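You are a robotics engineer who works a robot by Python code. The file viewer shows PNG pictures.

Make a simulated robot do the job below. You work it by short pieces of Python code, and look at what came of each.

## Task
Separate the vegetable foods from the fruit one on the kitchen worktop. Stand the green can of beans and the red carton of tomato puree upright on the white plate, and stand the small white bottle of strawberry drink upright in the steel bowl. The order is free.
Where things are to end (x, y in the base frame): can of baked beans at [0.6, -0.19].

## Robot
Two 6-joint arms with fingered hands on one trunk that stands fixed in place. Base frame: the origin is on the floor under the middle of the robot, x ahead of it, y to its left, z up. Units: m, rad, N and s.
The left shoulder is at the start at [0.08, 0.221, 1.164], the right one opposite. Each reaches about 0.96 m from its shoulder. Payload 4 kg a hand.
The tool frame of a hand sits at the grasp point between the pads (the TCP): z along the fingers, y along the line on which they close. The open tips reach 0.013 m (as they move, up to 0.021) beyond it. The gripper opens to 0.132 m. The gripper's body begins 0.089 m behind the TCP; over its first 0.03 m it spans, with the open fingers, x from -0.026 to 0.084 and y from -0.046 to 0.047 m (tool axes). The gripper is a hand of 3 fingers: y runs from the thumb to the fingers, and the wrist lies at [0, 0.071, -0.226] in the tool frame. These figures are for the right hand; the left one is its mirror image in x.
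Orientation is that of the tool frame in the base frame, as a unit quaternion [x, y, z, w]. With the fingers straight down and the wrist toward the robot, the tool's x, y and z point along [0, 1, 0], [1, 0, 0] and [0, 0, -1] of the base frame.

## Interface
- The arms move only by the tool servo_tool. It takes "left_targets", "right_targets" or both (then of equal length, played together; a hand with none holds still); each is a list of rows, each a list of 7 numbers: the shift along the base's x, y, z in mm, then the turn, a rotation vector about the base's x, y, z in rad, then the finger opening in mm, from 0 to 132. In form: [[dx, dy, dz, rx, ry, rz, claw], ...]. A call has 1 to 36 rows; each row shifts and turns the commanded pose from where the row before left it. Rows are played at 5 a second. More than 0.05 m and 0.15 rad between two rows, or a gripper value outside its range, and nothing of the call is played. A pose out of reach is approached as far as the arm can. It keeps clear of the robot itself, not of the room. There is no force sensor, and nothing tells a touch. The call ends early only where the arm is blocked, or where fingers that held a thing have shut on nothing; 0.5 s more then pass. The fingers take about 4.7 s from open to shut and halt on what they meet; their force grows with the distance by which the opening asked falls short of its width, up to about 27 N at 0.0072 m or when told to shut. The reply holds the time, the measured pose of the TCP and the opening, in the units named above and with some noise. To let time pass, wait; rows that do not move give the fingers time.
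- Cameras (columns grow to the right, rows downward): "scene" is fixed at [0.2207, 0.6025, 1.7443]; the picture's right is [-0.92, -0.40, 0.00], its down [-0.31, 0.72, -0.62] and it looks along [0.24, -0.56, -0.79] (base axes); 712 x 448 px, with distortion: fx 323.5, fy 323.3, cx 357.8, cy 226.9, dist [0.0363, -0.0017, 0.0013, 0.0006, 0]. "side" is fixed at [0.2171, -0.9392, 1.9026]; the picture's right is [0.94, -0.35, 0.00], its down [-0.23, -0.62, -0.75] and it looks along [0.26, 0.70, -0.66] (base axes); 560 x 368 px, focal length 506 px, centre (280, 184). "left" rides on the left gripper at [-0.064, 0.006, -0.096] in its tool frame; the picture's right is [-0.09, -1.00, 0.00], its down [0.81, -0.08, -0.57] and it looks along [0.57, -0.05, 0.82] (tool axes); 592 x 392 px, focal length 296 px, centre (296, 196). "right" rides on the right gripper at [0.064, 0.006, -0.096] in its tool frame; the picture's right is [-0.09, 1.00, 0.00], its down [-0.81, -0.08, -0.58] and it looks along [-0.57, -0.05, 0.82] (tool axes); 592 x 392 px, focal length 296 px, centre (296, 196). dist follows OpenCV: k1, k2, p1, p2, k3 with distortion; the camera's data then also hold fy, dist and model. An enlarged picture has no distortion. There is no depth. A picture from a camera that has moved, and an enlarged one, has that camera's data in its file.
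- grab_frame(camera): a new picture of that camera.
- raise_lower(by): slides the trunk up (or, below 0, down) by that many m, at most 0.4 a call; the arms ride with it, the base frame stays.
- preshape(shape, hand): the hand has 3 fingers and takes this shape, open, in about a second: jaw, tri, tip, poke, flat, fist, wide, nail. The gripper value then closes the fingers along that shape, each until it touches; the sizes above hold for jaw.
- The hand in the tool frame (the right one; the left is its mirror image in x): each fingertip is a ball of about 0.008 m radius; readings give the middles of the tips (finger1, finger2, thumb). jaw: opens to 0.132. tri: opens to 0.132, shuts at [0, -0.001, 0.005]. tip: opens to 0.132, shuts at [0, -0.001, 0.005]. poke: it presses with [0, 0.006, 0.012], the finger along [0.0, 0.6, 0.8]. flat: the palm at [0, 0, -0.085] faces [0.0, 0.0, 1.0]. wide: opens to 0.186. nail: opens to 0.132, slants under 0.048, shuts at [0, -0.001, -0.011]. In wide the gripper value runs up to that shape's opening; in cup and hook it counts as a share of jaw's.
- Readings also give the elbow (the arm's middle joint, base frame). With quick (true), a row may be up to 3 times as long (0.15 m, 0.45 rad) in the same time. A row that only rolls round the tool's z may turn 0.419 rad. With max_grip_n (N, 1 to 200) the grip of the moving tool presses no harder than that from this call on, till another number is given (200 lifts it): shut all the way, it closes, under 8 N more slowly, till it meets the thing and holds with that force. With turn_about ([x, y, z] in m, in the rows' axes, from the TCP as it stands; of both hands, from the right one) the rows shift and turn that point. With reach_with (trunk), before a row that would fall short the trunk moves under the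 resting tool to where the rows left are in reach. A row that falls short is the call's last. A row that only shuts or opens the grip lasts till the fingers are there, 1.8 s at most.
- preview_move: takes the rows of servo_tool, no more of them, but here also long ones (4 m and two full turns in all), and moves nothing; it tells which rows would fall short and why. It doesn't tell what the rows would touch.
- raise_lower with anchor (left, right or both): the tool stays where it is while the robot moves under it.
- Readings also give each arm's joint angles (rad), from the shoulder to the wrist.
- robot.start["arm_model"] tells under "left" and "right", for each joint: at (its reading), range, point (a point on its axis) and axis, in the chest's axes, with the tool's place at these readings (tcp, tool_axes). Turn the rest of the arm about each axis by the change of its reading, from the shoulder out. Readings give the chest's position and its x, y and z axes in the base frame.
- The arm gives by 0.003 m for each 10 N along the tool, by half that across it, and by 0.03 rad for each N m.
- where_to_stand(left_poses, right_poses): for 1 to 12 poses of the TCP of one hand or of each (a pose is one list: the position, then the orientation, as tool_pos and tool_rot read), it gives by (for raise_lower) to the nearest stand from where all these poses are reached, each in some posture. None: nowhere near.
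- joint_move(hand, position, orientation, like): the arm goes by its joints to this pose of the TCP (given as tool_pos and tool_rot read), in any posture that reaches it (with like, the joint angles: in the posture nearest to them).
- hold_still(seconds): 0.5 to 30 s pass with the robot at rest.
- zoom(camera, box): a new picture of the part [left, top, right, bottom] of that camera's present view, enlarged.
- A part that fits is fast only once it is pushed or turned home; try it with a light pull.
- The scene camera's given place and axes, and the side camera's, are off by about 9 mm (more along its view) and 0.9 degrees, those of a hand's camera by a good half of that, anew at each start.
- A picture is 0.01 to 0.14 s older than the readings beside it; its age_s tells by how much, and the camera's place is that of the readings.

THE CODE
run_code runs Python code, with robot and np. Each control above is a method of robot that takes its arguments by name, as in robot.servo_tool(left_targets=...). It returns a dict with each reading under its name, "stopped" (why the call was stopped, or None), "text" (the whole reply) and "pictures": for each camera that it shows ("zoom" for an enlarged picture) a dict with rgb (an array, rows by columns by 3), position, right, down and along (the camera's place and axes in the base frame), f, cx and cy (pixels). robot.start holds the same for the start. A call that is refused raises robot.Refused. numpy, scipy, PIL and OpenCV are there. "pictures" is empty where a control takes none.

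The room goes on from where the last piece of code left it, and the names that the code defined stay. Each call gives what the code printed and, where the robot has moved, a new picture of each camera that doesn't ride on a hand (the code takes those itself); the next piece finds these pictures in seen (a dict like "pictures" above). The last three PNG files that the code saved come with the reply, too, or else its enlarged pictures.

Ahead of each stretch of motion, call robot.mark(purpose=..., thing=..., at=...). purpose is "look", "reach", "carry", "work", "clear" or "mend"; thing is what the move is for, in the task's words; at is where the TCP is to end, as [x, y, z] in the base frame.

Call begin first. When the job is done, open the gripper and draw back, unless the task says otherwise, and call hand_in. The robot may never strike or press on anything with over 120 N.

Request:
begin()

```text
The code runs in /workdir/runs/start0.
time_s: 0.0
left_tool_pos: [0.2824, 0.429, 0.6327]
left_tool_rot: [0.686, 0.685, 0.247, -0.003]
left_width: 0.1321
left_shape: jaw
left_fingertips: [[-0.0114, 0.0738, 0.0044], [0.0115, 0.0743, 0.005], [-0.0002, -0.0754, 0.0045]]
left_joint angles: [0.579, -0.401, 0.0, 2.234, -0.494, -1.93, -0.607]
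left_elbow: [-0.0121, 0.1606, 0.8045]
right_tool_pos: [0.2738, -0.2006, 1.2198]
right_tool_rot: [0.707, 0.707, 0.0, 0.0]
right_width: 0.132
right_shape: jaw
right_fingertips: [[0.012, 0.0739, 0.0045], [-0.0122, 0.0736, 0.0052], [0.0001, -0.0755, 0.0033]]
right_joint angles: [-0.075, 1.353, 0.0, 2.227, -0.052, 2.007, 0.035]
right_elbow: [0.4518, -0.1931, 1.1184]
trunk travel left (down, up): [-0.417, 0.423]
chest position: [0.0023, -0.0006, 1.1648]
chest axes: [[1.0, 0.0002, -0.0018], [-0.0002, 1.0, -0.0002], [0.0018, 0.0002, 1.0]]
at 0 s; pictures: scene, side
```

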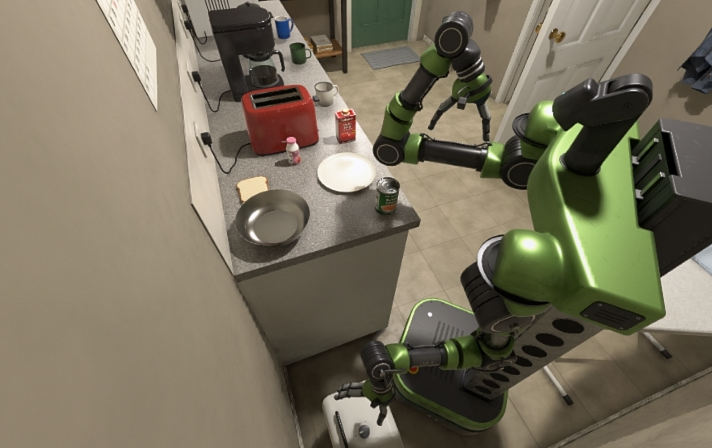

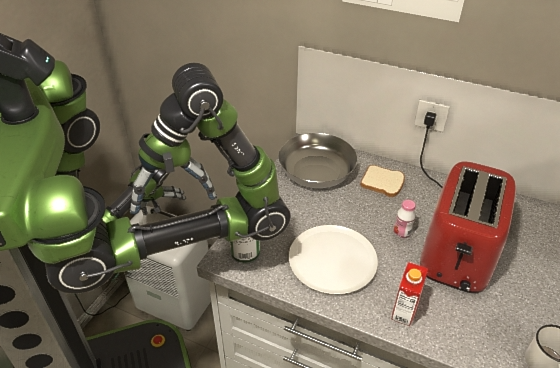

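```python
import json
print(robot.start.keys())
print(json.dumps(robot.start["arm_model"], default=lambda o: np.asarray(o).tolist()))
for c,p in robot.start["pictures"].items():
    print(c,{k:(v if k!='rgb' else v.shape) for k,v in p.items()})
from PIL import Image
z1=robot.zoom(camera="scene", box=[220,90,420,250])
z2=robot.zoom(camera="side", box=[210,120,470,340])
for z in (z1,z2):
    p=z["pictures"]["zoom"]; print({k:(v if k!='rgb' else v.shape) for k,v in p.items()})
r=robot.grab_frame(camera="right")
print(r["text"])
Image.fromarray(z1["pictures"]["zoom"]["rgb"]).save("a.png")
Image.fromarray(z2["pictures"]["zoom"]["rgb"]).save("b.png")
Image.fromarray(r["pictures"]["right"]["rgb"]).save("c.png")
```

```text
dict_keys(['stopped', 'text', 'time_s', 'left_tool_pos', 'left_tool_rot', 'left_width', 'left_shape', 'left_fingertips', 'left_joint angles', 'left_elbow', 'right_tool_pos', 'right_tool_rot', 'right_width', 'right_shape', 'right_fingertips', 'right_joint angles', 'right_elbow', 'trunk travel left (down, up)', 'chest position', 'chest axes', 'pictures', 'arm_model'])
{"left": {"at": [0.57945, -0.40055, 0.0, 2.23367, -0.4934, -1.92964, -0.6079], "range": [[-1.8675, 1.8675], [-1.15192, 2.16421], [0.0, 0.0], [0.03491, 2.56563], [-2.86234, 2.86234], [-2.00713, 2.00713], [-3.00197, 3.00197]], "point": [[0.0777, 0.2206, 0.1039], [0.0779, 0.2206, 0.0003], [0.0414, 0.1966, -0.1033], [-0.0146, 0.1598, -0.36], [0.0821, 0.223, -0.368], [0.27, 0.346, -0.3074], [0.2457, 0.3672, -0.3695]], "axis": [[-0.0018, -0.0002, 1.0], [0.5475, -0.8368, 0.0008], [0.0, 0.0, 0.0], [0.5475, -0.8368, 0.0008], [-0.8077, -0.5287, -0.2609], [0.5858, -0.6696, -0.4565], [0.3461, -0.3026, 0.888]], "slides": [false, false, false, false, false, false, false], "tcp": [0.2795, 0.4279, -0.529], "tool_axes":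 [[-0.0624, 0.937, 0.3436], [0.9396, -0.061, 0.3368], [0.3366, 0.3439, -0.8766]]}, "right": {"at": [-0.0747, 1.35298, 0.0, 2.22652, -0.05271, 2.00713, 0.03491], "range": [[-1.8675, 1.8675], [-1.15192, 2.16421], [0.0, 0.0], [0.03491, 2.56563], [-2.86234, 2.86234], [-2.00713, 2.00713], [-3.00197, 3.00197]], "point": [[0.0777, -0.2211, 0.1038], [0.0779, -0.221, 0.0002], [0.1875, -0.2128, -0.0239], [0.4513, -0.1931, -0.043], [0.439, -0.194, 0.0721], [0.3403, -0.2014, 0.2826], [0.2955, -0.2014, 0.2289]], "axis": [[0.0018, 0.0002, -1.0], [0.0747, -0.9972, 0.0], [0.0, 0.0, 0.0], [0.0747, -0.9972, 0.0], [-0.4245, -0.0318, 0.9048], [0.027, -0.9994, -0.0225], [-0.6408, 0.0, -0.7677]], "slides": [false, false, false, false, false, false, false], "tcp": [0.2702, -0.2014, 0.0568], "tool_axes": [[-0.0002, 1.0, 0.0002], [1.0, 0.0002, 0.0025], [0.0025, 0.0002, -1.0]]}}
scene {'position': array([0.2207, 0.6025, 1.7443]), 'right': array([-0.918 , -0.3966,  0.    ]), 'down': array([-0.3127,  0.7237, -0.6152]), 'along': array([ 0.244 , -0.5647, -0.7884]), 'f': 323.5, 'cx': 357.8, 'cy': 226.9, 'fy': 323.3, 'dist': array([ 0.0363, -0.0017,  0.0013,  0.0006,  0.    ]), 'model': 'radial', 'age_s': 0.041, 'rgb': (448, 712, 3)}
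right {'position': array([ 0.2818, -0.1371,  1.3155]), 'right': array([ 0.9957, -0.0921, -0.0017]), 'down': array([-0.0743, -0.8141,  0.5761]), 'along': array([-0.0544, -0.5734, -0.8174]), 'f': 296.1, 'cx': 296.0, 'cy': 196.0, 'age_s': 0.047, 'rgb': (392, 592, 3)}
left {'position': array([0.2588, 0.3357, 0.6971]), 'right': array([-0.9314, -0.0259, -0.3631]), 'down': array([-0.3121,  0.57  ,  0.76  ]), 'along': array([ 0.1873,  0.8212, -0.539 ]), 'f': 296.1, 'cx': 296.0, 'cy': 196.0, 'age_s': 0.036, 'rgb': (392, 592, 3)}
side {'position': array([ 0.2171, -0.9392,  1.9026]), 'right': array([ 0.9375, -0.348 ,  0.    ]), 'down': array([-0.2303, -0.6204, -0.7497]), 'along': array([ 0.2609,  0.7028, -0.6618]), 'f': 505.5, 'cx': 280.0, 'cy': 184.0, 'age_s': 0.033, 'rgb': (368, 560, 3)}
{'position': array([0.2207, 0.6025, 1.7443]), 'right': array([-0.918 , -0.3966,  0.    ]), 'down': array([-0.3127,  0.7237, -0.6152]), 'along': array([ 0.244 , -0.5647, -0.7884]), 'f': 911.6, 'cx': 461.3, 'cy': 384.0, 'age_s': 0.041, 'rgb': (449, 712, 3)}
{'position': array([ 0.2171, -0.9392,  1.9026]), 'right': array([ 0.9375, -0.348 ,  0.    ]), 'down': array([-0.2303, -0.6204, -0.7497]), 'along': array([ 0.2609,  0.7028, -0.6618]), 'f': 845.6, 'cx': 179.6, 'cy': 107.1, 'age_s': 0.033, 'rgb': (368, 560, 3)}
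taken
at 0 s; pictures: a.png, b.png, c.png
```

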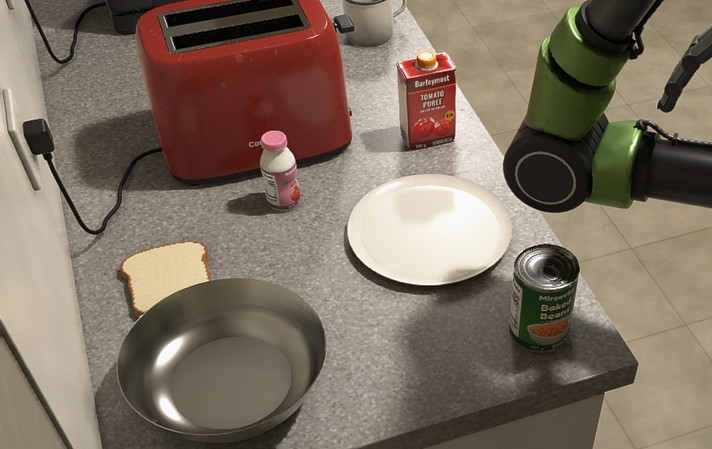

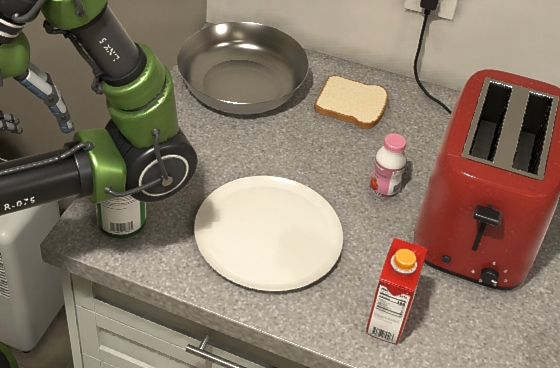

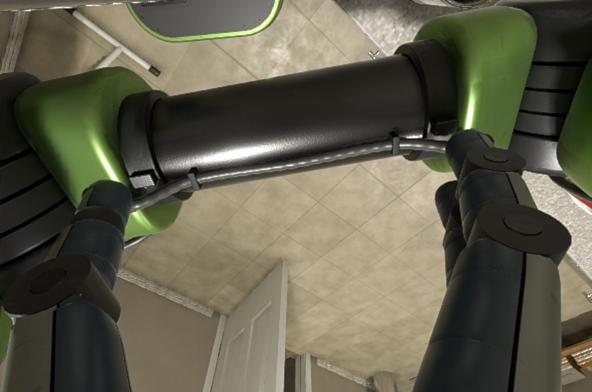

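```python
import cv2
def Z(cam,box):
    return robot.zoom(camera=cam, box=box)["pictures"]["zoom"]
def ray(p,u,v):
    d=np.array(p['along'])+np.array(p['right'])*(u-p['cx'])/p['f']+np.array(p['down'])*(v-p['cy'])/p['f']
    return np.array(p['position']), d/np.linalg.norm(d)
def tri(*obs):
    A=np.zeros((3,3));b=np.zeros(3)
    rs=[ray(*o) for o in obs]
    for o,d in rs:
        M=np.eye(3)-np.outer(d,d);A+=M;b+=M@o
    x=np.linalg.solve(A,b)
    return x,[float(np.linalg.norm(np.cross(x-o,d))) for o,d in rs]
def onz(p,u,v,z):
    o,d=ray(p,u,v);return o+d*(z-o[2])/d[2]
def proj(p,X):
    X=np.asarray(X)-p['position']
    w=X@p['along']
    return np.stack([p['cx']+p['f']*(X@p['right'])/w,p['cy']+p['f']*(X@p['down'])/w],-1)
def save(p,n,s=1):
    im=Image.fromarray(p['rgb'] if isinstance(p,dict) else p)
    if s!=1: im=im.resize((int(im.width*s),int(im.height*s)),Image.BICUBIC)
    im.save(n)
np.set_printoptions(precision=4,suppress=True)
S1=z1["pictures"]["zoom"];D1=z2["pictures"]["zoom"]
S2=Z("scene",[265,98,384,173]); D2=Z("side",[375,255,440,330]); D3=Z("side",[365,188,455,247])
save(S2,"a.png");save(D2,"b.png");save(D3,"c.png")
```

```text
at 0 s; pictures: a.png, b.png, c.png
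```

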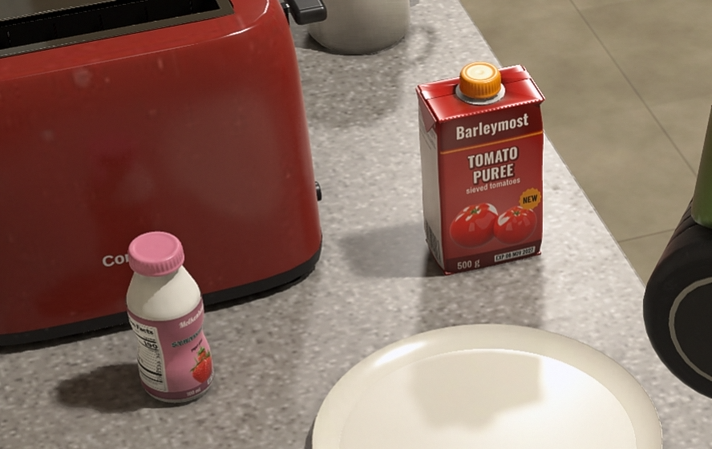

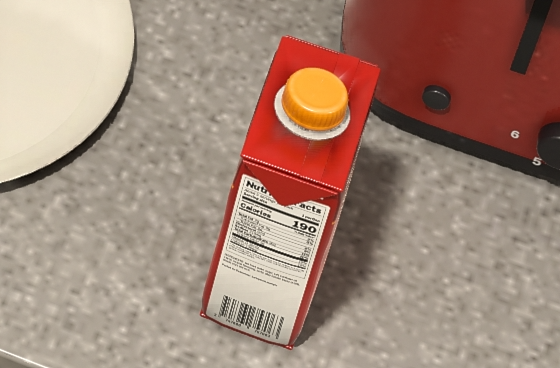

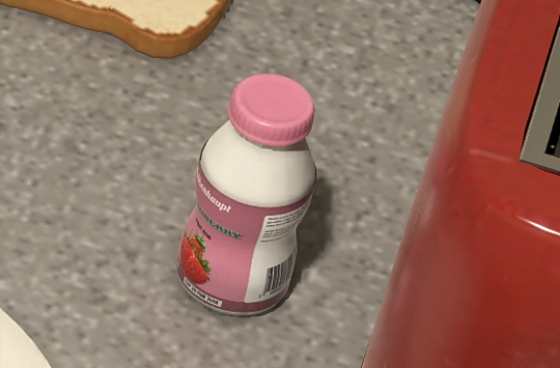

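```python
print('carton cap',tri((S2,480,73),(D2,316,91)))
print('bottle cap',tri((S2,155,247),(D3,273,100)))
for z in (1.0,):
  for uv in [(436,121),(544,98),(521,65),(417,86)]: print('S',onz(S2,*uv,z))
  for uv in [(283,36),(243,156),(343,193),(380,66)]: print('D',onz(D2,*uv,z))
for a,b in zip([(436,121),(544,98),(521,65),(417,86)],[(283,36),(243,156),(343,193),(380,66)]): print(tri((S2,*a),(D2,*b)))
print('bottom', tri((S2,541,254),(D2,201,315)))
print('counter corner',tri((S1,637,362),(D1,41,243)))
S3=Z("scene",[308,146,427,221]); D4=Z("side",[280,215,390,300]); S4=Z("scene",[220,172,339,257])
save(S3,"a.png");save(D4,"b.png");save(S4,"c.png")
```

```text
carton cap (array([ 0.7146, -0.4025,  1.0447]), [0.00868785796042798, 0.008687857960427814])
bottle cap (array([ 0.8333, -0.1916,  1.0204]), [0.008130601414387102, 0.008130601414387269])
S [ 0.7382 -0.398   1.    ]
S [ 0.6835 -0.4504  1.    ]
S [ 0.7134 -0.4799  1.    ]
S [ 0.7674 -0.4294  1.    ]
D [ 0.754  -0.3377  1.    ]
D [ 0.701  -0.3915  1.    ]
D [ 0.732  -0.4244  1.    ]
D [ 0.7867 -0.3688  1.    ]
(array([ 0.7263, -0.3616,  1.0311]), [0.0079470163155502, 0.007947016315549994])
(array([ 0.6748, -0.4129,  1.0305]), [0.008717749228036368, 0.0087177492280367])
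(array([ 0.705 , -0.444 ,  1.0291]), [0.00906001346822867, 0.009060013468228642])
(array([ 0.7558, -0.3924,  1.0315]), [0.009334569994828195, 0.009334569994827919])
bottom (array([ 0.6762, -0.411 ,  0.9089]), [0.007861484256329926, 0.007861484256329774])
counter corner (array([ 0.3033, -0.1049,  0.9137]), [0.002517104092711619, 0.002517104092711594])
at 0 s; pictures: a.png, b.png, c.png
```

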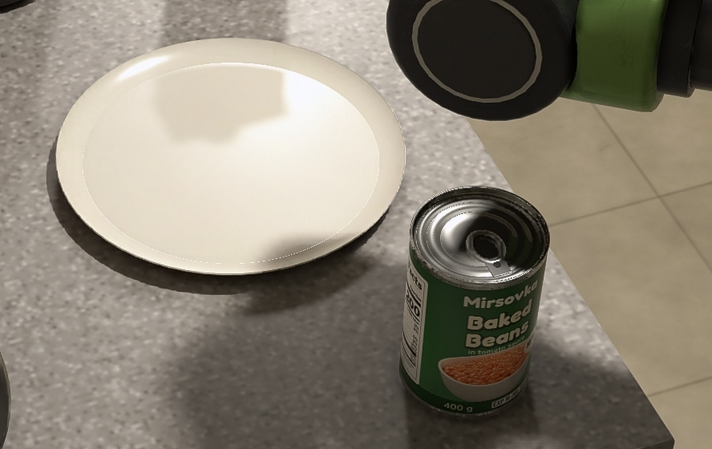

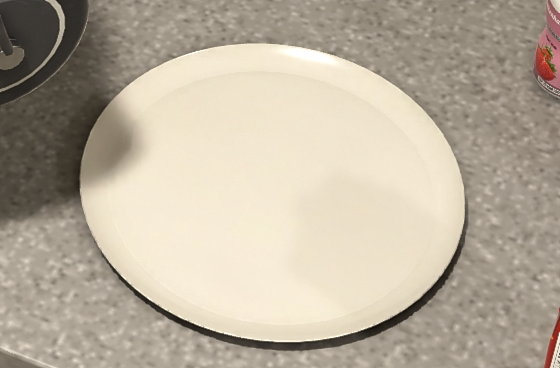

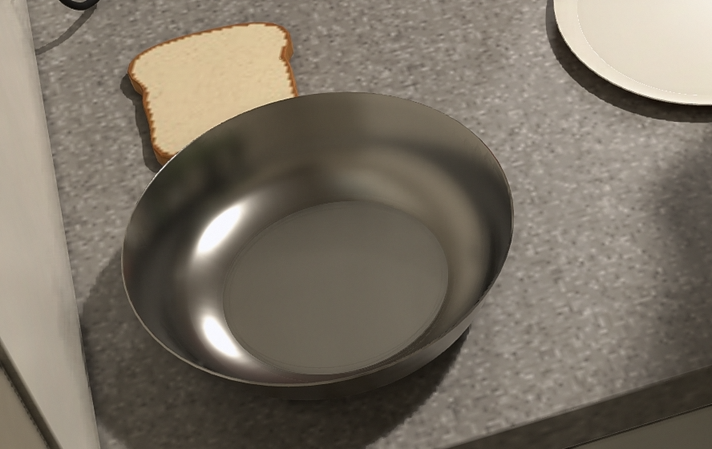

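```python
D5=Z("side",[270,120,385,196]); D6=Z("side",[190,215,305,291]); D7=Z("side",[110,50,310,260])
save(D5,"a.png",1.5);save(D6,"b.png",1.5);save(D7,"c.png",1.5)
def circ(p,pts,z):
    P=np.array([onz(p,u,v,z)[:2] for u,v in pts])
    A=np.c_[2*P,np.ones(len(P))];s=np.linalg.lstsq(A,(P**2).sum(1),rcond=None)[0]
    r=np.sqrt(s[2]+s[0]**2+s[1]**2)
    return s[:2],round(r,4),round(np.std(np.linalg.norm(P-s[:2],axis=1)),4)
plS=[(56,155),(230,37),(405,160),(235,274),(100,75),(350,75),(100,230),(370,225)]
plD=[(80,183),(262,43),(465,205),(285,341),(130,88),(410,98),(140,290),(420,295)]
for z in (0.90,0.92,0.93,0.94):
    print(z,'plate',circ(S3,plS,z),circ(D4,plD,z))
bS=[(122,258),(345,92),(513,215),(290,385),(175,153),(470,130),(160,338),(470,315)]
for z in (0.96,0.98):
    print(z,'bowl',circ(S4,bS,z))
cS=[(410,233),(478,186),(550,238),(482,286)]
for z in (1.0,1.02):
    print(z,'can',circ(S3,cS,z))
```

```text
0.9 plate (array([ 0.6301, -0.2344]), np.float64(0.1103), np.float64(0.0023)) (array([ 0.6416, -0.189 ]), np.float64(0.1136), np.float64(0.0008))
0.92 plate (array([ 0.6204, -0.2145]), np.float64(0.1077), np.float64(0.0022)) (array([ 0.6331, -0.204 ]), np.float64(0.1113), np.float64(0.0008))
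0.93 plate (array([ 0.6155, -0.2046]), np.float64(0.1064), np.float64(0.0022)) (array([ 0.6289, -0.2114]), np.float64(0.1102), np.float64(0.0008))
0.94 plate (array([ 0.6107, -0.1947]), np.float64(0.1051), np.float64(0.0022)) (array([ 0.6246, -0.2189]), np.float64(0.1091), np.float64(0.0008))
0.96 bowl (array([0.7281, 0.1038]), np.float64(0.115), np.float64(0.0013))
0.98 bowl (array([0.7151, 0.1165]), np.float64(0.1121), np.float64(0.0013))
1.0 can (array([ 0.4287, -0.127 ]), np.float64(0.038), np.float64(0.0002))
1.02 can (array([ 0.4231, -0.1074]), np.float64(0.037), np.float64(0.0002))
at 0 s; pictures: a.png, b.png, c.png
```

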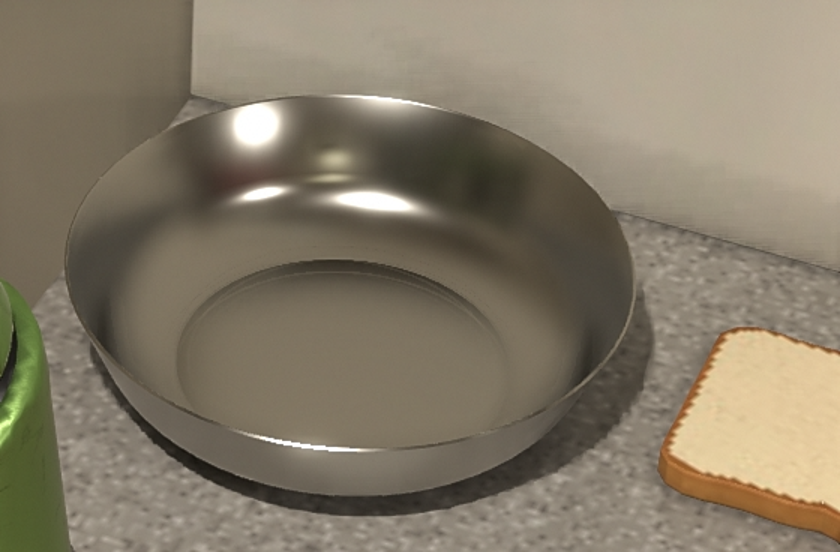

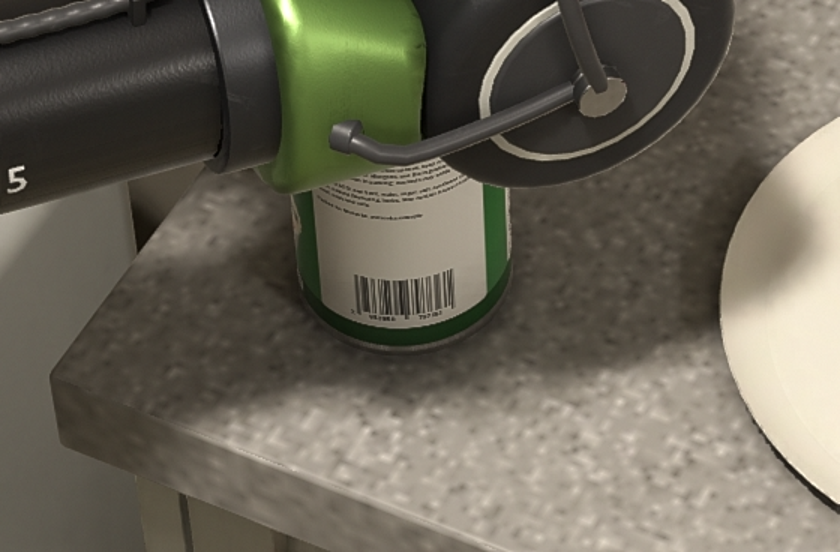

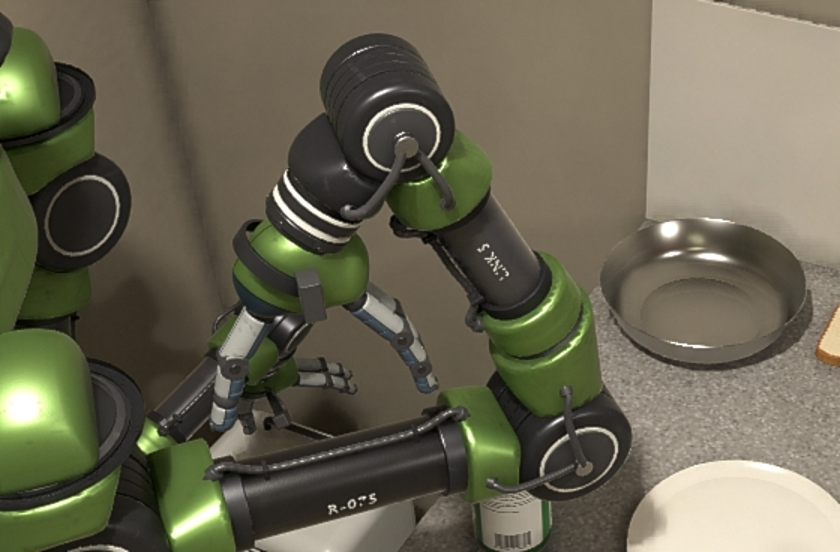

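```python
bD=[(u/1.5,v/1.5) for u,v in [(65,262),(345,94),(636,283),(355,450),(150,137),(540,142),(140,388),(570,395)]]
for z in (0.96,0.97,0.98): print(z,'bowl',circ(S4,bS,z),circ(D5,bD,z))
fS=[(224,295),(345,201),(448,272),(325,374),(255,232),(420,225)]
fD=[(u/1.5,v/1.5) for u,v in [(178,355),(335,260),(510,365),(230,287),(450,287),(195,410)]]
for z in (0.90,0.91,0.92): print(z,'bowl floor',circ(S4,fS,z),circ(D5,fD,z))
cD=[(u/1.5,v/1.5) for u,v in [(300,295),(340,338),(400,353),(470,333),(512,280)]]
for z in (0.90,0.91): print(z,'can bottom',circ(D6,cD,z), circ(S3,[(400,372),(420,402),(465,417),(505,407),(527,380)],z))
S5=Z("scene",[215,70,365,170]); D8=Z("side",[370,150,560,300])
save(S5,"a.png",1.5);save(D8,"b.png",1.5)
```

```text
0.96 bowl (array([0.7281, 0.1038]), np.float64(0.115), np.float64(0.0013)) (array([0.7396, 0.1415]), np.float64(0.1187), np.float64(0.0007))
0.97 bowl (array([0.7216, 0.1101]), np.float64(0.1136), np.float64(0.0013)) (array([0.7341, 0.1301]), np.float64(0.1174), np.float64(0.0007))
0.98 bowl (array([0.7151, 0.1165]), np.float64(0.1121), np.float64(0.0013)) (array([0.7285, 0.1186]), np.float64(0.1162), np.float64(0.0007))
0.9 bowl floor (array([0.7337, 0.1012]), np.float64(0.0696), np.float64(0.0014)) (array([0.7426, 0.1467]), np.float64(0.0709), np.float64(0.0004))
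0.91 bowl floor (array([0.7277, 0.1071]), np.float64(0.0687), np.float64(0.0013)) (array([0.7374, 0.1359]), np.float64(0.0702), np.float64(0.0004))
0.92 bowl floor (array([0.7216, 0.1131]), np.float64(0.0679), np.float64(0.0013)) (array([0.7322, 0.1251]), np.float64(0.0695), np.float64(0.0004))
0.9 can bottom (array([ 0.4352, -0.0934]), np.float64(0.0388), np.float64(0.0001)) (array([ 0.4279, -0.1191]), np.float64(0.0372), np.float64(0.0001))
0.91 can bottom (array([ 0.4331, -0.1018]), np.float64(0.0384), np.float64(0.0001)) (array([ 0.4255, -0.1106]), np.float64(0.0368), np.float64(0.0001))
at 0 s; pictures: a.png, b.png
```

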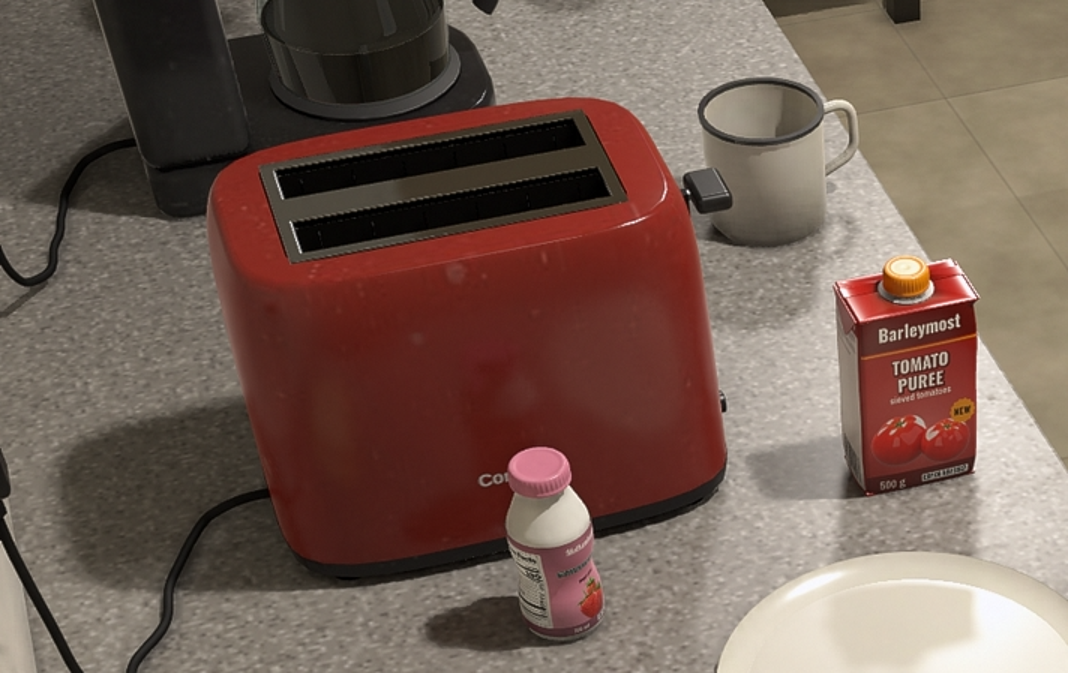

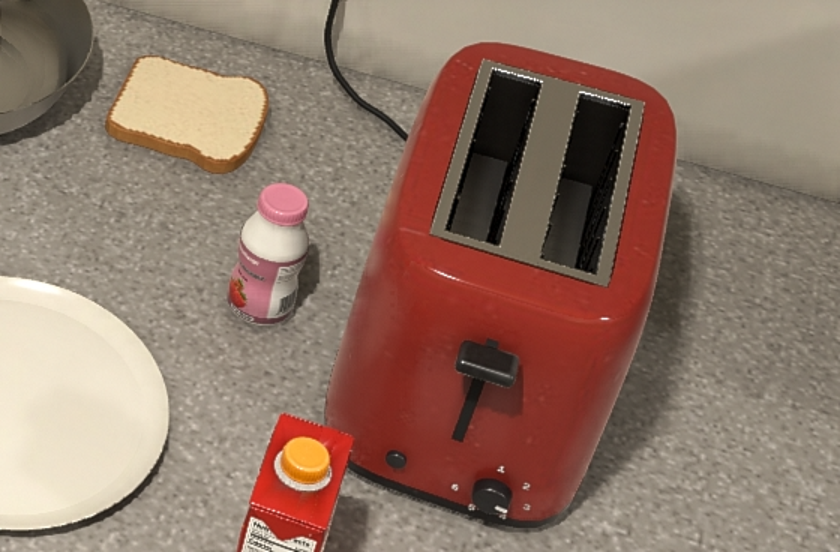

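```python
tS=[(290,263),(627,201),(583,108),(259,165)]; tD=[(483,59),(430,234),(609,286),(644,102)]
for a,b in zip(tS,tD): print(tri((S5,a[0]/1.5,a[1]/1.5),(D8,b[0]/1.5,b[1]/1.5)))
print('lever',tri((S5,708/1.5,183/1.5),(D8,488/1.5,358/1.5)))
for uv in [(330,577),(500,556),(690,512),(725,480)]: print('toaster base',onz(S5,uv[0]/1.5,uv[1]/1.5,0.915))
from scipy.spatial.transform import Rotation as Rot
st=robot.start
for h in ('right','left'):
    R=Rot.from_quat(st[h+'_tool_rot']).as_matrix()
    tips=np.array(st[h+'_tool_pos'])+np.array(st[h+'_fingertips'])@R.T
    print(h,tips,proj(st['pictures']['scene'],tips),proj(st['pictures']['side'],tips))
S6=Z("scene",[400,80,519,155]); D9=Z("side",[125,160,230,229]); S7=Z("scene",[300,365,419,440])
def tipsw(r,h='right'):
    R=Rot.from_quat(r[h+'_tool_rot']).as_matrix()
    return np.array(r[h+'_tool_pos'])+np.array(r[h+'_fingertips'])@R.T
def drawtips(p,T,n,s=1.5):
    im=cv2.resize(p['rgb'],None,fx=s,fy=s,interpolation=cv2.INTER_CUBIC)
    for t in T:
        uv=proj(p,t)*s; rr=0.008*p['f']/((t-p['position'])@p['along'])*s
        cv2.circle(im,(int(round(uv[0])),int(round(uv[1]))),int(round(rr)),(255,0,0),1)
        print(n,uv)
    save(im,n)
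T=np.r_[tipsw(st),tipsw(st,'left')]
drawtips(S6,T[:3],'a.png');drawtips(D9,T,'b.png');drawtips(S7,T[3:],'c.png')
```

```text
(array([ 0.9678, -0.1948,  1.1061]), [0.008851948817822608, 0.008851948817822756])
(array([ 0.84  , -0.3204,  1.1026]), [0.009416538118736988, 0.009416538118736918])
(array([ 0.9109, -0.3953,  1.1034]), [0.010697667406418485, 0.010697667406418396])
(array([ 1.0391, -0.2687,  1.1058]), [0.009339616605321505, 0.009339616605321567])
lever (array([ 0.8349, -0.3968,  1.0733]), [0.009642250037492507, 0.009642250037492129])
toaster base [ 0.9676 -0.1635  0.915 ]
toaster base [ 0.8872 -0.2186  0.915 ]
toaster base [ 0.8045 -0.2984  0.915 ]
toaster base [ 0.7995 -0.3336  0.915 ]
right [[ 0.3477 -0.1886  1.2153]
 [ 0.3474 -0.2128  1.2146]
 [ 0.1983 -0.2005  1.2165]] [[429.0826 123.2138]
 [431.4873 118.7807]
 [484.7256 133.5218]] [[210.9864 193.7074]
 [213.9547 201.7597]
 [136.5992 215.5362]]
left [[0.354  0.4152 0.6496]
 [0.3533 0.4369 0.6571]
 [0.213  0.4351 0.6035]] [[342.2744 387.2255]
 [339.3701 393.9192]
 [381.7592 417.0195]] [[184.5586 202.8056]
 [182.8209 197.4772]
 [146.4337 217.8835]]
a.png [269.0551 381.8068]
a.png [290.7164 341.8739]
a.png [770.2809 474.6599]
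b.png [687.9003 269.6647]
b.png [711.6481 334.0884]
b.png [ 92.7581 444.308 ]
b.png [476.462  342.4556]
b.png [462.5597 299.8259]
b.png [171.4402 463.088 ]
c.png [378.4485 220.2038]
c.png [352.1565 280.8012]
c.png [735.8991 489.9252]
at 0 s; pictures: a.png, b.png, c.png
```

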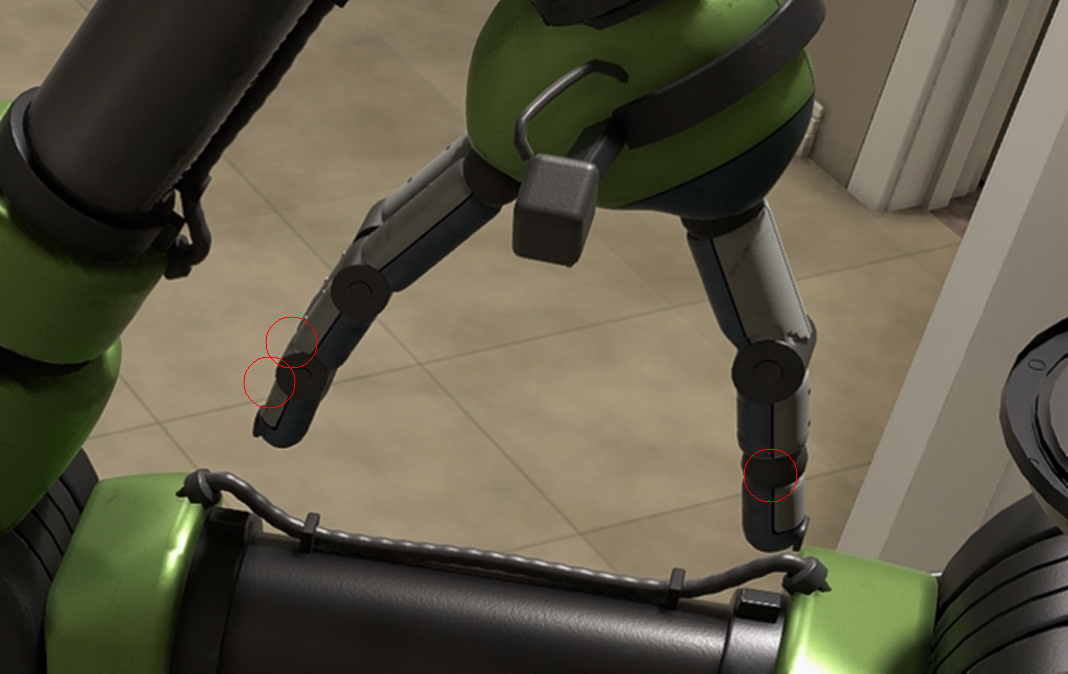

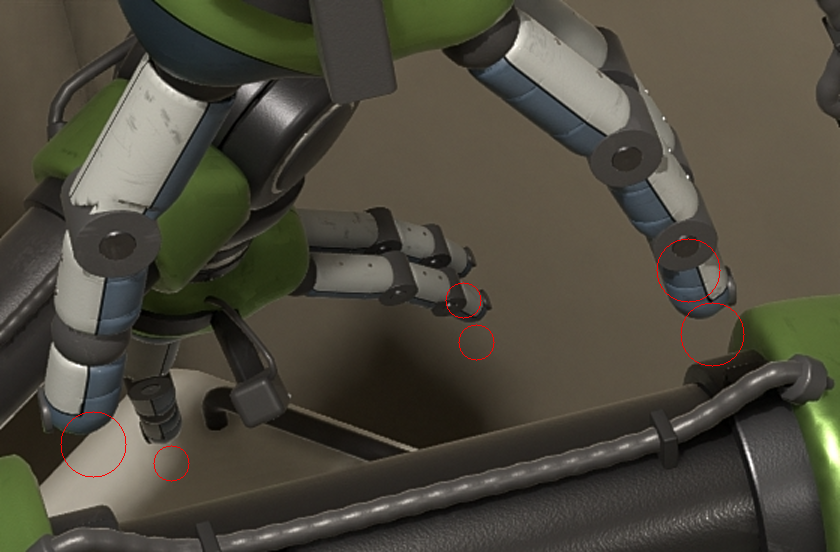

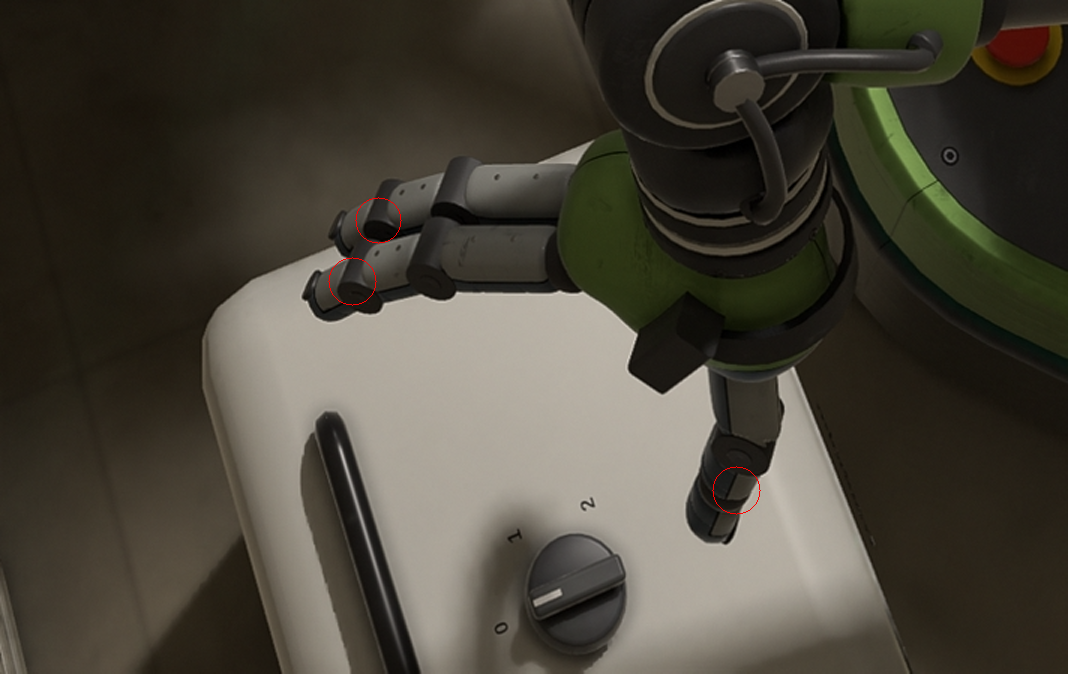

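```python
from scipy.optimize import least_squares
k=1/1.5
known=[('s',S6,283*k,422*k,T[0]),('s',S6,770*k,525*k,T[2]),('s',S7,356*k,237*k,T[3]),('s',S7,331*k,297*k,T[4]),('s',S7,711*k,519*k,T[5]),
('d',D9,694*k,287*k,T[1]),('d',D9,80*k,402*k,T[2]),('d',D9,470*k,304*k,T[3]),('d',D9,457*k,262*k,T[4]),('d',D9,161*k,425*k,T[5])]
pairs=[((S2,480,73),(D2,316,91)),((S2,155,247),(D3,273,100)),((S2,541,254),(D2,201,315)),((S1,637,362),(D6,50*k,374*k))]
pairs+=[((S2,*a),(D2,*b)) for a,b in zip([(436,121),(544,98),(521,65),(417,86)],[(283,36),(243,156),(343,193),(380,66)])]
pairs+=[((S5,a[0]*k,a[1]*k),(D8,b[0]*k,b[1]*k)) for a,b in zip(tS,tD)]
def corr(p,c):
    R=Rot.from_rotvec(c[3:6]).as_matrix();q=dict(p)
    q['position']=np.array(p['position'])+c[:3]
    for a in ('right','down','along'): q[a]=R@p[a]
    return q
def res(x):
    C={'s':x[:6],'d':x[6:12]};r=[]
    for c,p,u,v,X in known:
        o,d=ray(corr(p,C[c]),u,v); r+=list(np.cross(X-o,d)/0.0015)
    for i,(a,b) in enumerate(pairs):
        X=x[12+3*i:15+3*i]
        for c,ob in (('s',a),('d',b)):
            o,d=ray(corr(ob[0],C[c]),*ob[1:]); r+=list(np.cross(X-o,d)/0.0008)
    for c in C.values(): r+=list(c[:3]/0.007)+list(c[3:]/0.011)
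    return np.array(r)
x0=np.r_[np.zeros(12),np.concatenate([tri(a,b)[0] for a,b in pairs])]
sol=least_squares(res,x0);CS,CD=sol.x[:6],sol.x[6:12]
print(CS,CD,sol.cost);print(sol.x[12:].reshape(-1,3)); print(sol.fun[:30].reshape(-1,3))
s_=lambda p:corr(p,CS); d_=lambda p:corr(p,CD)
for z in (0.91,0.92,0.93): print(z,'plate',circ(s_(S3),plS,z),circ(d_(D4),plD,z))
for z in (0.96,0.97,0.98): print(z,'bowl',circ(s_(S4),bS,z),circ(d_(D5),bD,z))
for z in (0.90,0.91,0.92): print(z,'bowl floor',circ(s_(S4),fS,z),circ(d_(D5),fD,z))
for z in (0.89,0.90,0.91): print(z,'can bottom',circ(d_(D6),cD,z), circ(s_(S3),[(400,372),(420,402),(465,417),(505,407),(527,380)],z))
for z in (1.0,1.01,1.02): print(z,'can top',circ(s_(S3),cS,z))
```

```text
[ 0.0001  0.0065  0.0032 -0.0141  0.0066  0.0111] [ 0.0029 -0.002  -0.0044 -0.0068  0.002   0.0004] 7.6734144040211945
[[ 0.7199 -0.4131  1.0457]
 [ 0.8396 -0.2     1.0159]
 [ 0.6804 -0.423   0.9106]
 [ 0.3042 -0.1226  0.9107]
 [ 0.7315 -0.372   1.0312]
 [ 0.6796 -0.4242  1.0323]
 [ 0.71   -0.4548  1.0311]
 [ 0.7613 -0.4025  1.0318]
 [ 0.9762 -0.2002  1.1006]
 [ 0.8468 -0.3284  1.1006]
 [ 0.9186 -0.4025  1.1018]
 [ 1.0484 -0.2736  1.1007]]
[[-0.4276  0.3914 -0.6886]
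 [ 0.5282 -0.2214  0.3152]
 [-0.2776 -0.2024  0.002 ]
 [-0.485   0.2098 -0.0921]
 [ 0.6     0.6682 -0.1057]
 [ 0.5245  0.1783  0.2877]
 [-0.5827 -0.3149 -0.3236]
 [ 0.1024 -0.4123 -0.437 ]
 [-0.141  -0.5399 -0.6146]
 [ 0.2436  0.3642  0.3858]]
0.91 plate (array([ 0.6351, -0.2377]), np.float64(0.1112), np.float64(0.0019)) (array([ 0.6336, -0.2127]), np.float64(0.111), np.float64(0.0007))
0.92 plate (array([ 0.6301, -0.2275]), np.float64(0.1098), np.float64(0.0018)) (array([ 0.6294, -0.22  ]), np.float64(0.1099), np.float64(0.0007))
0.93 plate (array([ 0.6252, -0.2174]), np.float64(0.1085), np.float64(0.0018)) (array([ 0.6252, -0.2274]), np.float64(0.1088), np.float64(0.0007))
0.96 bowl (array([0.733 , 0.1002]), np.float64(0.1163), np.float64(0.0009)) (array([0.7331, 0.1188]), np.float64(0.1166), np.float64(0.0007))
0.97 bowl (array([0.7265, 0.1067]), np.float64(0.1148), np.float64(0.0009)) (array([0.7276, 0.1075]), np.float64(0.1153), np.float64(0.0007))
0.98 bowl (array([0.7199, 0.1132]), np.float64(0.1133), np.float64(0.0009)) (array([0.7222, 0.0962]), np.float64(0.1141), np.float64(0.0007))
0.9 bowl floor (array([0.7379, 0.0973]), np.float64(0.0703), np.float64(0.0012)) (array([0.7363, 0.1241]), np.float64(0.0699), np.float64(0.0004))
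0.91 bowl floor (array([0.7318, 0.1033]), np.float64(0.0695), np.float64(0.0012)) (array([0.7311, 0.1134]), np.float64(0.0692), np.float64(0.0004))
0.92 bowl floor (array([0.7257, 0.1094]), np.float64(0.0686), np.float64(0.0012)) (array([0.726 , 0.1028]), np.float64(0.0685), np.float64(0.0004))
0.89 can bottom (array([ 0.4357, -0.1023]), np.float64(0.0388), np.float64(0.0001)) (array([ 0.4361, -0.141 ]), np.float64(0.0381), np.float64(0.0001))
0.9 can bottom (array([ 0.4335, -0.1106]), np.float64(0.0384), np.float64(0.0001)) (array([ 0.4336, -0.1323]), np.float64(0.0377), np.float64(0.0001))
0.91 can bottom (array([ 0.4314, -0.1189]), np.float64(0.0381), np.float64(0.0001)) (array([ 0.4311, -0.1236]), np.float64(0.0372), np.float64(0.0001))
1.0 can top (array([ 0.4355, -0.1408]), np.float64(0.0389), np.float64(0.0004))
1.01 can top (array([ 0.4327, -0.1308]), np.float64(0.0384), np.float64(0.0004))
1.02 can top (array([ 0.4298, -0.1207]), np.float64(0.0378), np.float64(0.0004))
at 0 s; pictures: none, as the robot has not moved
```

```python
AM=robot.start['arm_model']['right']
at=np.array(AM['at']);rng=np.array(AM['range']);PT=np.array(AM['point']);AX=np.array(AM['axis'])
R0=np.array(AM['tool_axes']).T;R0=Rot.from_matrix(R0).as_matrix();P0=np.array(AM['tcp'])
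act=[0,1,3,4,5,6]
def fk(q,chest):
    R=np.eye(3);t=np.array(chest,float);pts=[]
    for i in range(7):
        pts.append(R@PT[i]+t)
        if i==2: continue
        Ri=Rot.from_rotvec(AX[i]/np.linalg.norm(AX[i])*(q[i]-at[i])).as_matrix()
        t=t+R@(PT[i]-Ri@PT[i]);R=R@Ri
    return R@P0+t,R@R0,np.array(pts)
def ik(p,R,q0,chest):
    def f(x):
        q=np.zeros(7);q[act]=x;a,b,_=fk(q,chest)
        return np.r_[a-p,0.3*Rot.from_matrix(b@R.T).as_rotvec()]
    x0=np.clip(np.array(q0)[act],rng[act,0]+1e-4,rng[act,1]-1e-4)
    s=least_squares(f,x0,bounds=(rng[act,0],rng[act,1]))
    q=np.zeros(7);q[act]=s.x;return q,np.linalg.norm(s.fun)
def ori(a,tilt=0):
    a=np.radians(a);y=np.array([np.cos(a),np.sin(a),0]);z=np.array([0,0,-1.]);x=np.cross(y,z)
    return np.c_[x,y,z]@Rot.from_rotvec([0,np.radians(tilt),0]).as_matrix()
ch0=np.array(st['chest position'])
print(fk(st['right_joint angles'],ch0)[0])
for up in (0.2,0.25,0.3):
    ch=ch0+[0,0,up];print('up',up)
    for n,p,R in [('can',[.431,-.122,.985],ori(-135)),('can90',[.431,-.122,.985],ori(-90)),('canup',[.431,-.122,1.08],ori(-90)),('plate',[.6,-.19,.99],ori(-110)),('carton',[.72,-.413,1.0],ori(-135)),('carton2',[.66,-.26,1.0],ori(-135)),('bottle',[.84,-.2,.965],ori(-130,30)),('bottle',[.84,-.2,.965],ori(-120,30)),('bowl',[.727,.107,.97],ori(-100,30))]:
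        q,e=ik(np.array(p),R,[0,0.3,0,1.5,0,-1.0,0],ch)
        q2,e2=ik(np.array(p),R,[0,0.3,0,1.5,0,1.0,2],ch)
        print(n,q,round(e,4),q2,round(e2,4),fk(q2,ch)[2][3])
# plate floor height
pfS=[(82,160),(235,62),(380,165),(240,264),(130,88),(340,95)]
print([ (z,circ(s_(S3),pfS,z)) for z in (0.91,0.915,0.92)])
```

```text
[ 0.2724 -0.2021  1.2215]
up 0.2
can [-0.1635  0.005   0.      2.3693  0.3915 -1.7623  2.718 ] 0.0 [-0.1635  0.005   0.      2.3693  0.3915 -1.7623  2.718 ] 0.0 [ 0.1203 -0.2151  0.9903]
can90 [-0.096   0.0695  0.      2.2397  0.8015 -2.0071  2.1529] 0.0225 [-0.096   0.0695  0.      2.2397  0.8015 -2.0071  2.1529] 0.0225 [ 0.1446 -0.2155  0.9937]
canup [-0.0948  0.1546  0.      2.3575  0.8902 -2.0071  2.3289] 0.074 [-0.0948  0.1546  0.      2.3575  0.8902 -2.0071  2.3289] 0.074 [ 0.1758 -0.2126  1.0005]
plate [ 0.0703  0.4512  0.      1.7487  0.707  -1.8851  2.1865] 0.0 [ 0.0703  0.4512  0.      1.7487  0.707  -1.8851  2.1865] 0.0 [ 0.278  -0.2355  1.0445]
carton [ 0.3887  0.8337  0.      1.0924  0.6343 -1.6059  2.0968] 0.0 [ 0.3887  0.8337  0.      1.0924  0.6343 -1.6059  2.0968] 0.0 [ 0.3612 -0.3365  1.1416]
carton2 [ 0.1654  0.5584  0.      1.5982  0.5542 -1.6851  2.3912] 0.0 [ 0.1654  0.5584  0.      1.5982  0.5542 -1.6851  2.3912] 0.0 [ 0.3086 -0.2597  1.0675]
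bottle [-0.0635  0.7641  0.      1.0296  0.2437 -0.9827  2.09  ] 0.0 [-0.0635  0.7641  0.      1.0296  0.2437 -0.9827  2.09  ] 0.0 [ 0.367  -0.2034  1.1211]
bottle [-0.0267  0.7561  0.      1.0443  0.4108 -1.0556  1.8635] 0.0 [-0.0267  0.7561  0.      1.0443  0.4108 -1.0556  1.8635] 0.0 [ 0.3655 -0.214   1.1188]
bowl [-0.4893  0.6487  0.      1.2528  0.3068 -1.1118  2.0194] 0.0 [-0.4893  0.6487  0.      1.2528  0.3068 -1.1118  2.0194] 0.0 [ 0.3074 -0.1009  1.0896]
up 0.25
can [-0.1635 -0.084   0.      2.2883  0.3842 -1.6049  2.6534] 0.0 [-0.1635 -0.084   0.      2.2883  0.3842 -1.6049  2.6534] 0.0 [ 0.0873 -0.2206  1.0381]
can90 [-0.0822  0.036   0.      2.1563  0.7759 -1.9871  2.0557] 0.0 [-0.0822  0.036   0.      2.1563  0.7759 -1.9871  2.0557] 0.0 [ 0.1322 -0.2174  1.0417]
canup [-0.1021  0.1018  0.      2.3037  0.8323 -2.0071  2.2342] 0.0471 [-0.1021  0.1018  0.      2.3037  0.8323 -2.0071  2.2342] 0.0471 [ 0.1565 -0.2139  1.046 ]
plate [ 0.0703  0.3924  0.      1.6813  0.6849 -1.7882  2.1028] 0.0 [ 0.0703  0.3924  0.      1.6813  0.6849 -1.7882  2.1028] 0.0 [ 0.2589 -0.2342  1.0834]
carton [ 0.3887  0.8004  0.      1.0072  0.6352 -1.5105  2.0265] 0.0 [ 0.3887  0.8004  0.      1.0072  0.6352 -1.5105  2.0265] 0.0 [ 0.3542 -0.3337  1.1816]
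carton2 [ 0.1655  0.5034  0.      1.5333  0.5502 -1.5829  2.3281] 0.0 [ 0.1655  0.5034  0.      1.5333  0.5502 -1.5829  2.3281] 0.0 [ 0.2921 -0.2569  1.1052]
bottle [-0.0635  0.7553  0.      0.9001  0.2708 -0.849   2.0456] 0.0 [-0.0635  0.7553  0.      0.9001  0.2708 -0.849   2.0456] 0.0 [ 0.3649 -0.2035  1.1686]
bottle [-0.0267  0.7461  0.      0.917   0.4481 -0.9306  1.7953] 0.0 [-0.0267  0.7461  0.      0.917   0.4481 -0.9306  1.7953] 0.0 [ 0.363  -0.2141  1.166 ]
bowl [-0.4893  0.6237  0.      1.1492  0.3298 -0.9896  1.9731] 0.0 [-0.4893  0.6237  0.      1.1492  0.3298 -0.9896  1.9731] 0.0 [ 0.3013 -0.1041  1.1333]
up 0.3
can [-0.1636 -0.1475  0.      2.1897  0.3867 -1.4547  2.5925] 0.0 [-0.1636 -0.1475  0.      2.1897  0.3867 -1.4547  2.5925] 0.0 [ 0.0636 -0.2245  1.0884]
can90 [-0.0822 -0.0233  0.      2.0629  0.7364 -1.8759  1.9438] 0.0 [-0.0822 -0.0233  0.      2.0629  0.7364 -1.8759  1.9438] 0.0 [ 0.1101 -0.2192  1.0893]
canup [-0.0947  0.0666  0.      2.2319  0.799  -2.0071  2.1438] 0.0197 [-0.0947  0.0666  0.      2.2319  0.799  -2.0071  2.1438] 0.0197 [ 0.1435 -0.2157  1.0935]
plate [ 0.0703  0.3491  0.      1.5938  0.6712 -1.6863  2.0196] 0.0 [ 0.0703  0.3491  0.      1.5938  0.6712 -1.6863  2.0196] 0.0 [ 0.2444 -0.2331  1.1259]
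carton [ 0.3888  0.7885  0.      0.8837  0.6445 -1.4019  1.9452] 0.0 [ 0.3888  0.7885  0.      0.8837  0.6445 -1.4019  1.9452] 0.0 [ 0.3516 -0.3326  1.2281]
carton2 [ 0.1655  0.4632  0.      1.447   0.553  -1.4752  2.2618] 0.0 [ 0.1655  0.4632  0.      1.447   0.553  -1.4752  2.2618] 0.0 [ 0.2796 -0.2548  1.1469]
bottle [-0.0635  0.7809  0.      0.7066  0.3216 -0.6883  1.9752] 0.0 [-0.0635  0.7809  0.      0.7066  0.3216 -0.6883  1.9752] 0.0 [ 0.3711 -0.2031  1.226 ]
bottle [-0.0267  0.7689  0.      0.7289  0.5145 -0.784   1.6942] 0.0 [-0.0267  0.7689  0.      0.7289  0.5145 -0.784   1.6942] 0.0 [ 0.3686 -0.2139  1.2225]
bowl [-0.4894  0.6199  0.      1.0104  0.3667 -0.8554  1.9122] 0.0 [-0.4894  0.6199  0.      1.0104  0.3667 -0.8554  1.9122] 0.0 [ 0.3003 -0.1046  1.1823]
[(0.91, (array([ 0.6308, -0.2298]), np.float64(0.095), np.float64(0.0005))), (0.915, (array([ 0.6284, -0.2248]), np.float64(0.0944), np.float64(0.0005))), (0.92, (array([ 0.6259, -0.2197]), np.float64(0.0939), np.float64(0.0005)))]
at 0 s; pictures: none, as the robot has not moved
```

```python
ch=ch0+[0,0,0.25]
qs=np.array(st['right_joint angles'])
for a,tl in ((-135,0),(-125,0)):
  for z in (1.09,1.12):
    pre=np.array([.431,-.122,z])
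    qa,e=ik(pre,ori(a,tl),[0,0,0,2.2,.4,-1.7,2.6],ch); qb,e2=ik(pre,ori(a,tl),[0,0,0,2.2,-2.7,1.7,-.4],ch)
    print(a,z,qa,round(e,4),qb,round(e2,4))
pre=np.array([.431,-.122,1.10])
qa,e=ik(pre,ori(-128),[0,0,0,2.2,.4,-1.7,2.6],ch); qb,e2=ik(pre,ori(-128),[0,0,0,2.2,-2.7,1.7,-.4],ch)
for qq in (qa,qb):
    print(qq)
    for t in np.linspace(0,1,9):
        p,R,pts=fk(qs+(qq-qs)*t,ch);print(round(t,2),p,R[:,2],pts[3],pts[5])
def pose(p,R): return list(map(float,p))+list(map(float,Rot.from_matrix(R).as_quat()))
print(robot.where_to_stand(right_poses=[pose(pre,ori(-128)),pose([.72,-.413,1.0],ori(-135)),pose([.84,-.2,.965],ori(-125,30)),pose([.727,.107,.97],ori(-100,30))])['text'])
```

```text
-135 1.09 [-0.1635  0.1326  0.      2.4354  0.4134 -1.9407  2.7968] 0.0 [-0.1636  0.1328  0.      2.435  -2.7282  1.9405 -0.3447] 0.0
-135 1.12 [-0.1628  0.1954  0.      2.4617  0.4298 -2.0071  2.8363] 0.0066 [-0.163   0.1957  0.      2.4613 -2.7118  2.0071 -0.3051] 0.0065
-125 1.09 [-0.1336  0.1497  0.      2.4111  0.5429 -1.9856  2.6865] 0.0 [-0.1338  0.1499  0.      2.4108 -2.5988  1.9853 -0.455 ] 0.0
-125 1.12 [-0.1325  0.1878  0.      2.4393  0.5597 -2.0071  2.7244] 0.015 [-0.1327  0.1881  0.      2.439  -2.582   2.0071 -0.4171] 0.0149
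[-0.1419  0.1702  0.      2.4281  0.5125 -2.0017  2.7377]
0.0 [ 0.2724 -0.2021  1.4715] [ 0.0029 -0.0001 -1.    ] [ 0.4536 -0.1936  1.3718] [ 0.3424 -0.2019  1.6974]
0.12 [ 0.1866 -0.2501  1.5176] [-0.5651 -0.297  -0.7697] [ 0.4429 -0.1913  1.3171] [ 0.3724 -0.1972  1.6539]
0.25 [ 0.1812 -0.2914  1.6236] [-0.8013 -0.5742 -0.1682] [ 0.4244 -0.19    1.2646] [ 0.3954 -0.1926  1.6074]
0.38 [ 0.2796 -0.3029  1.7186] [-0.5213 -0.709   0.4749] [ 0.3983 -0.1897  1.2153] [ 0.4114 -0.1884  1.5591]
0.5 [ 0.4445 -0.2734  1.7278] [ 0.1352 -0.6316  0.7635] [ 0.3653 -0.1906  1.1704] [ 0.4201 -0.1846  1.51  ]
0.62 [ 0.5943 -0.2129  1.6197] [ 0.7691 -0.3856  0.5097] [ 0.3261 -0.1928  1.1308] [ 0.4218 -0.1815  1.4612]
0.75 [ 0.6507 -0.1494  1.4272] [ 0.9854 -0.1126 -0.1274] [ 0.2817 -0.1963  1.0974] [ 0.4166 -0.1793  1.4135]
0.88 [ 0.5848 -0.1138  1.2285] [ 0.6589  0.0365 -0.7514] [ 0.2329 -0.2012  1.071 ] [ 0.405 -0.178  1.368]
1.0 [ 0.431 -0.122  1.1  ] [-0. -0. -1.] [ 0.1809 -0.2073  1.052 ] [ 0.3875 -0.1777  1.3256]
[-0.1421  0.1703  0.      2.4277 -2.6292  2.0014 -0.4038]
0.0 [ 0.2724 -0.2021  1.4715] [ 0.0029 -0.0001 -1.    ] [ 0.4536 -0.1936  1.3718] [ 0.3424 -0.2019  1.6974]
0.12 [ 0.2817 -0.1446  1.442 ] [-0.1008  0.1589 -0.9821] [ 0.4429 -0.1913  1.3171] [ 0.3724 -0.1972  1.6539]
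0.25 [ 0.3036 -0.093   1.4137] [-0.1424  0.2975 -0.944 ] [ 0.4244 -0.19    1.2646] [ 0.3955 -0.1926  1.6075]
0.38 [ 0.3361 -0.0528  1.3807] [-0.1283  0.3962 -0.9091] [ 0.3983 -0.1897  1.2153] [ 0.4114 -0.1884  1.5592]
0.5 [ 0.3738 -0.0286  1.3386] [-0.0767  0.4397 -0.8949] [ 0.3653 -0.1906  1.1704] [ 0.4201 -0.1846  1.5101]
0.62 [ 0.4093 -0.0235  1.2858] [-0.0135  0.419  -0.9079] [ 0.3261 -0.1928  1.1308] [ 0.4218 -0.1816  1.4612]
0.75 [ 0.4347 -0.0384  1.2245] [ 0.0338  0.3329 -0.9424] [ 0.2817 -0.1963  1.0975] [ 0.4166 -0.1793  1.4135]
0.88 [ 0.4434 -0.0724  1.16  ] [ 0.0427  0.1882 -0.9812] [ 0.2329 -0.2012  1.071 ] [ 0.405  -0.178   1.3681]
1.0 [ 0.431 -0.122  1.1  ] [-0. -0. -1.] [ 0.1809 -0.2073  1.0521] [ 0.3875 -0.1777  1.3256]
by: None
at 0 s; pictures: scene, side
```

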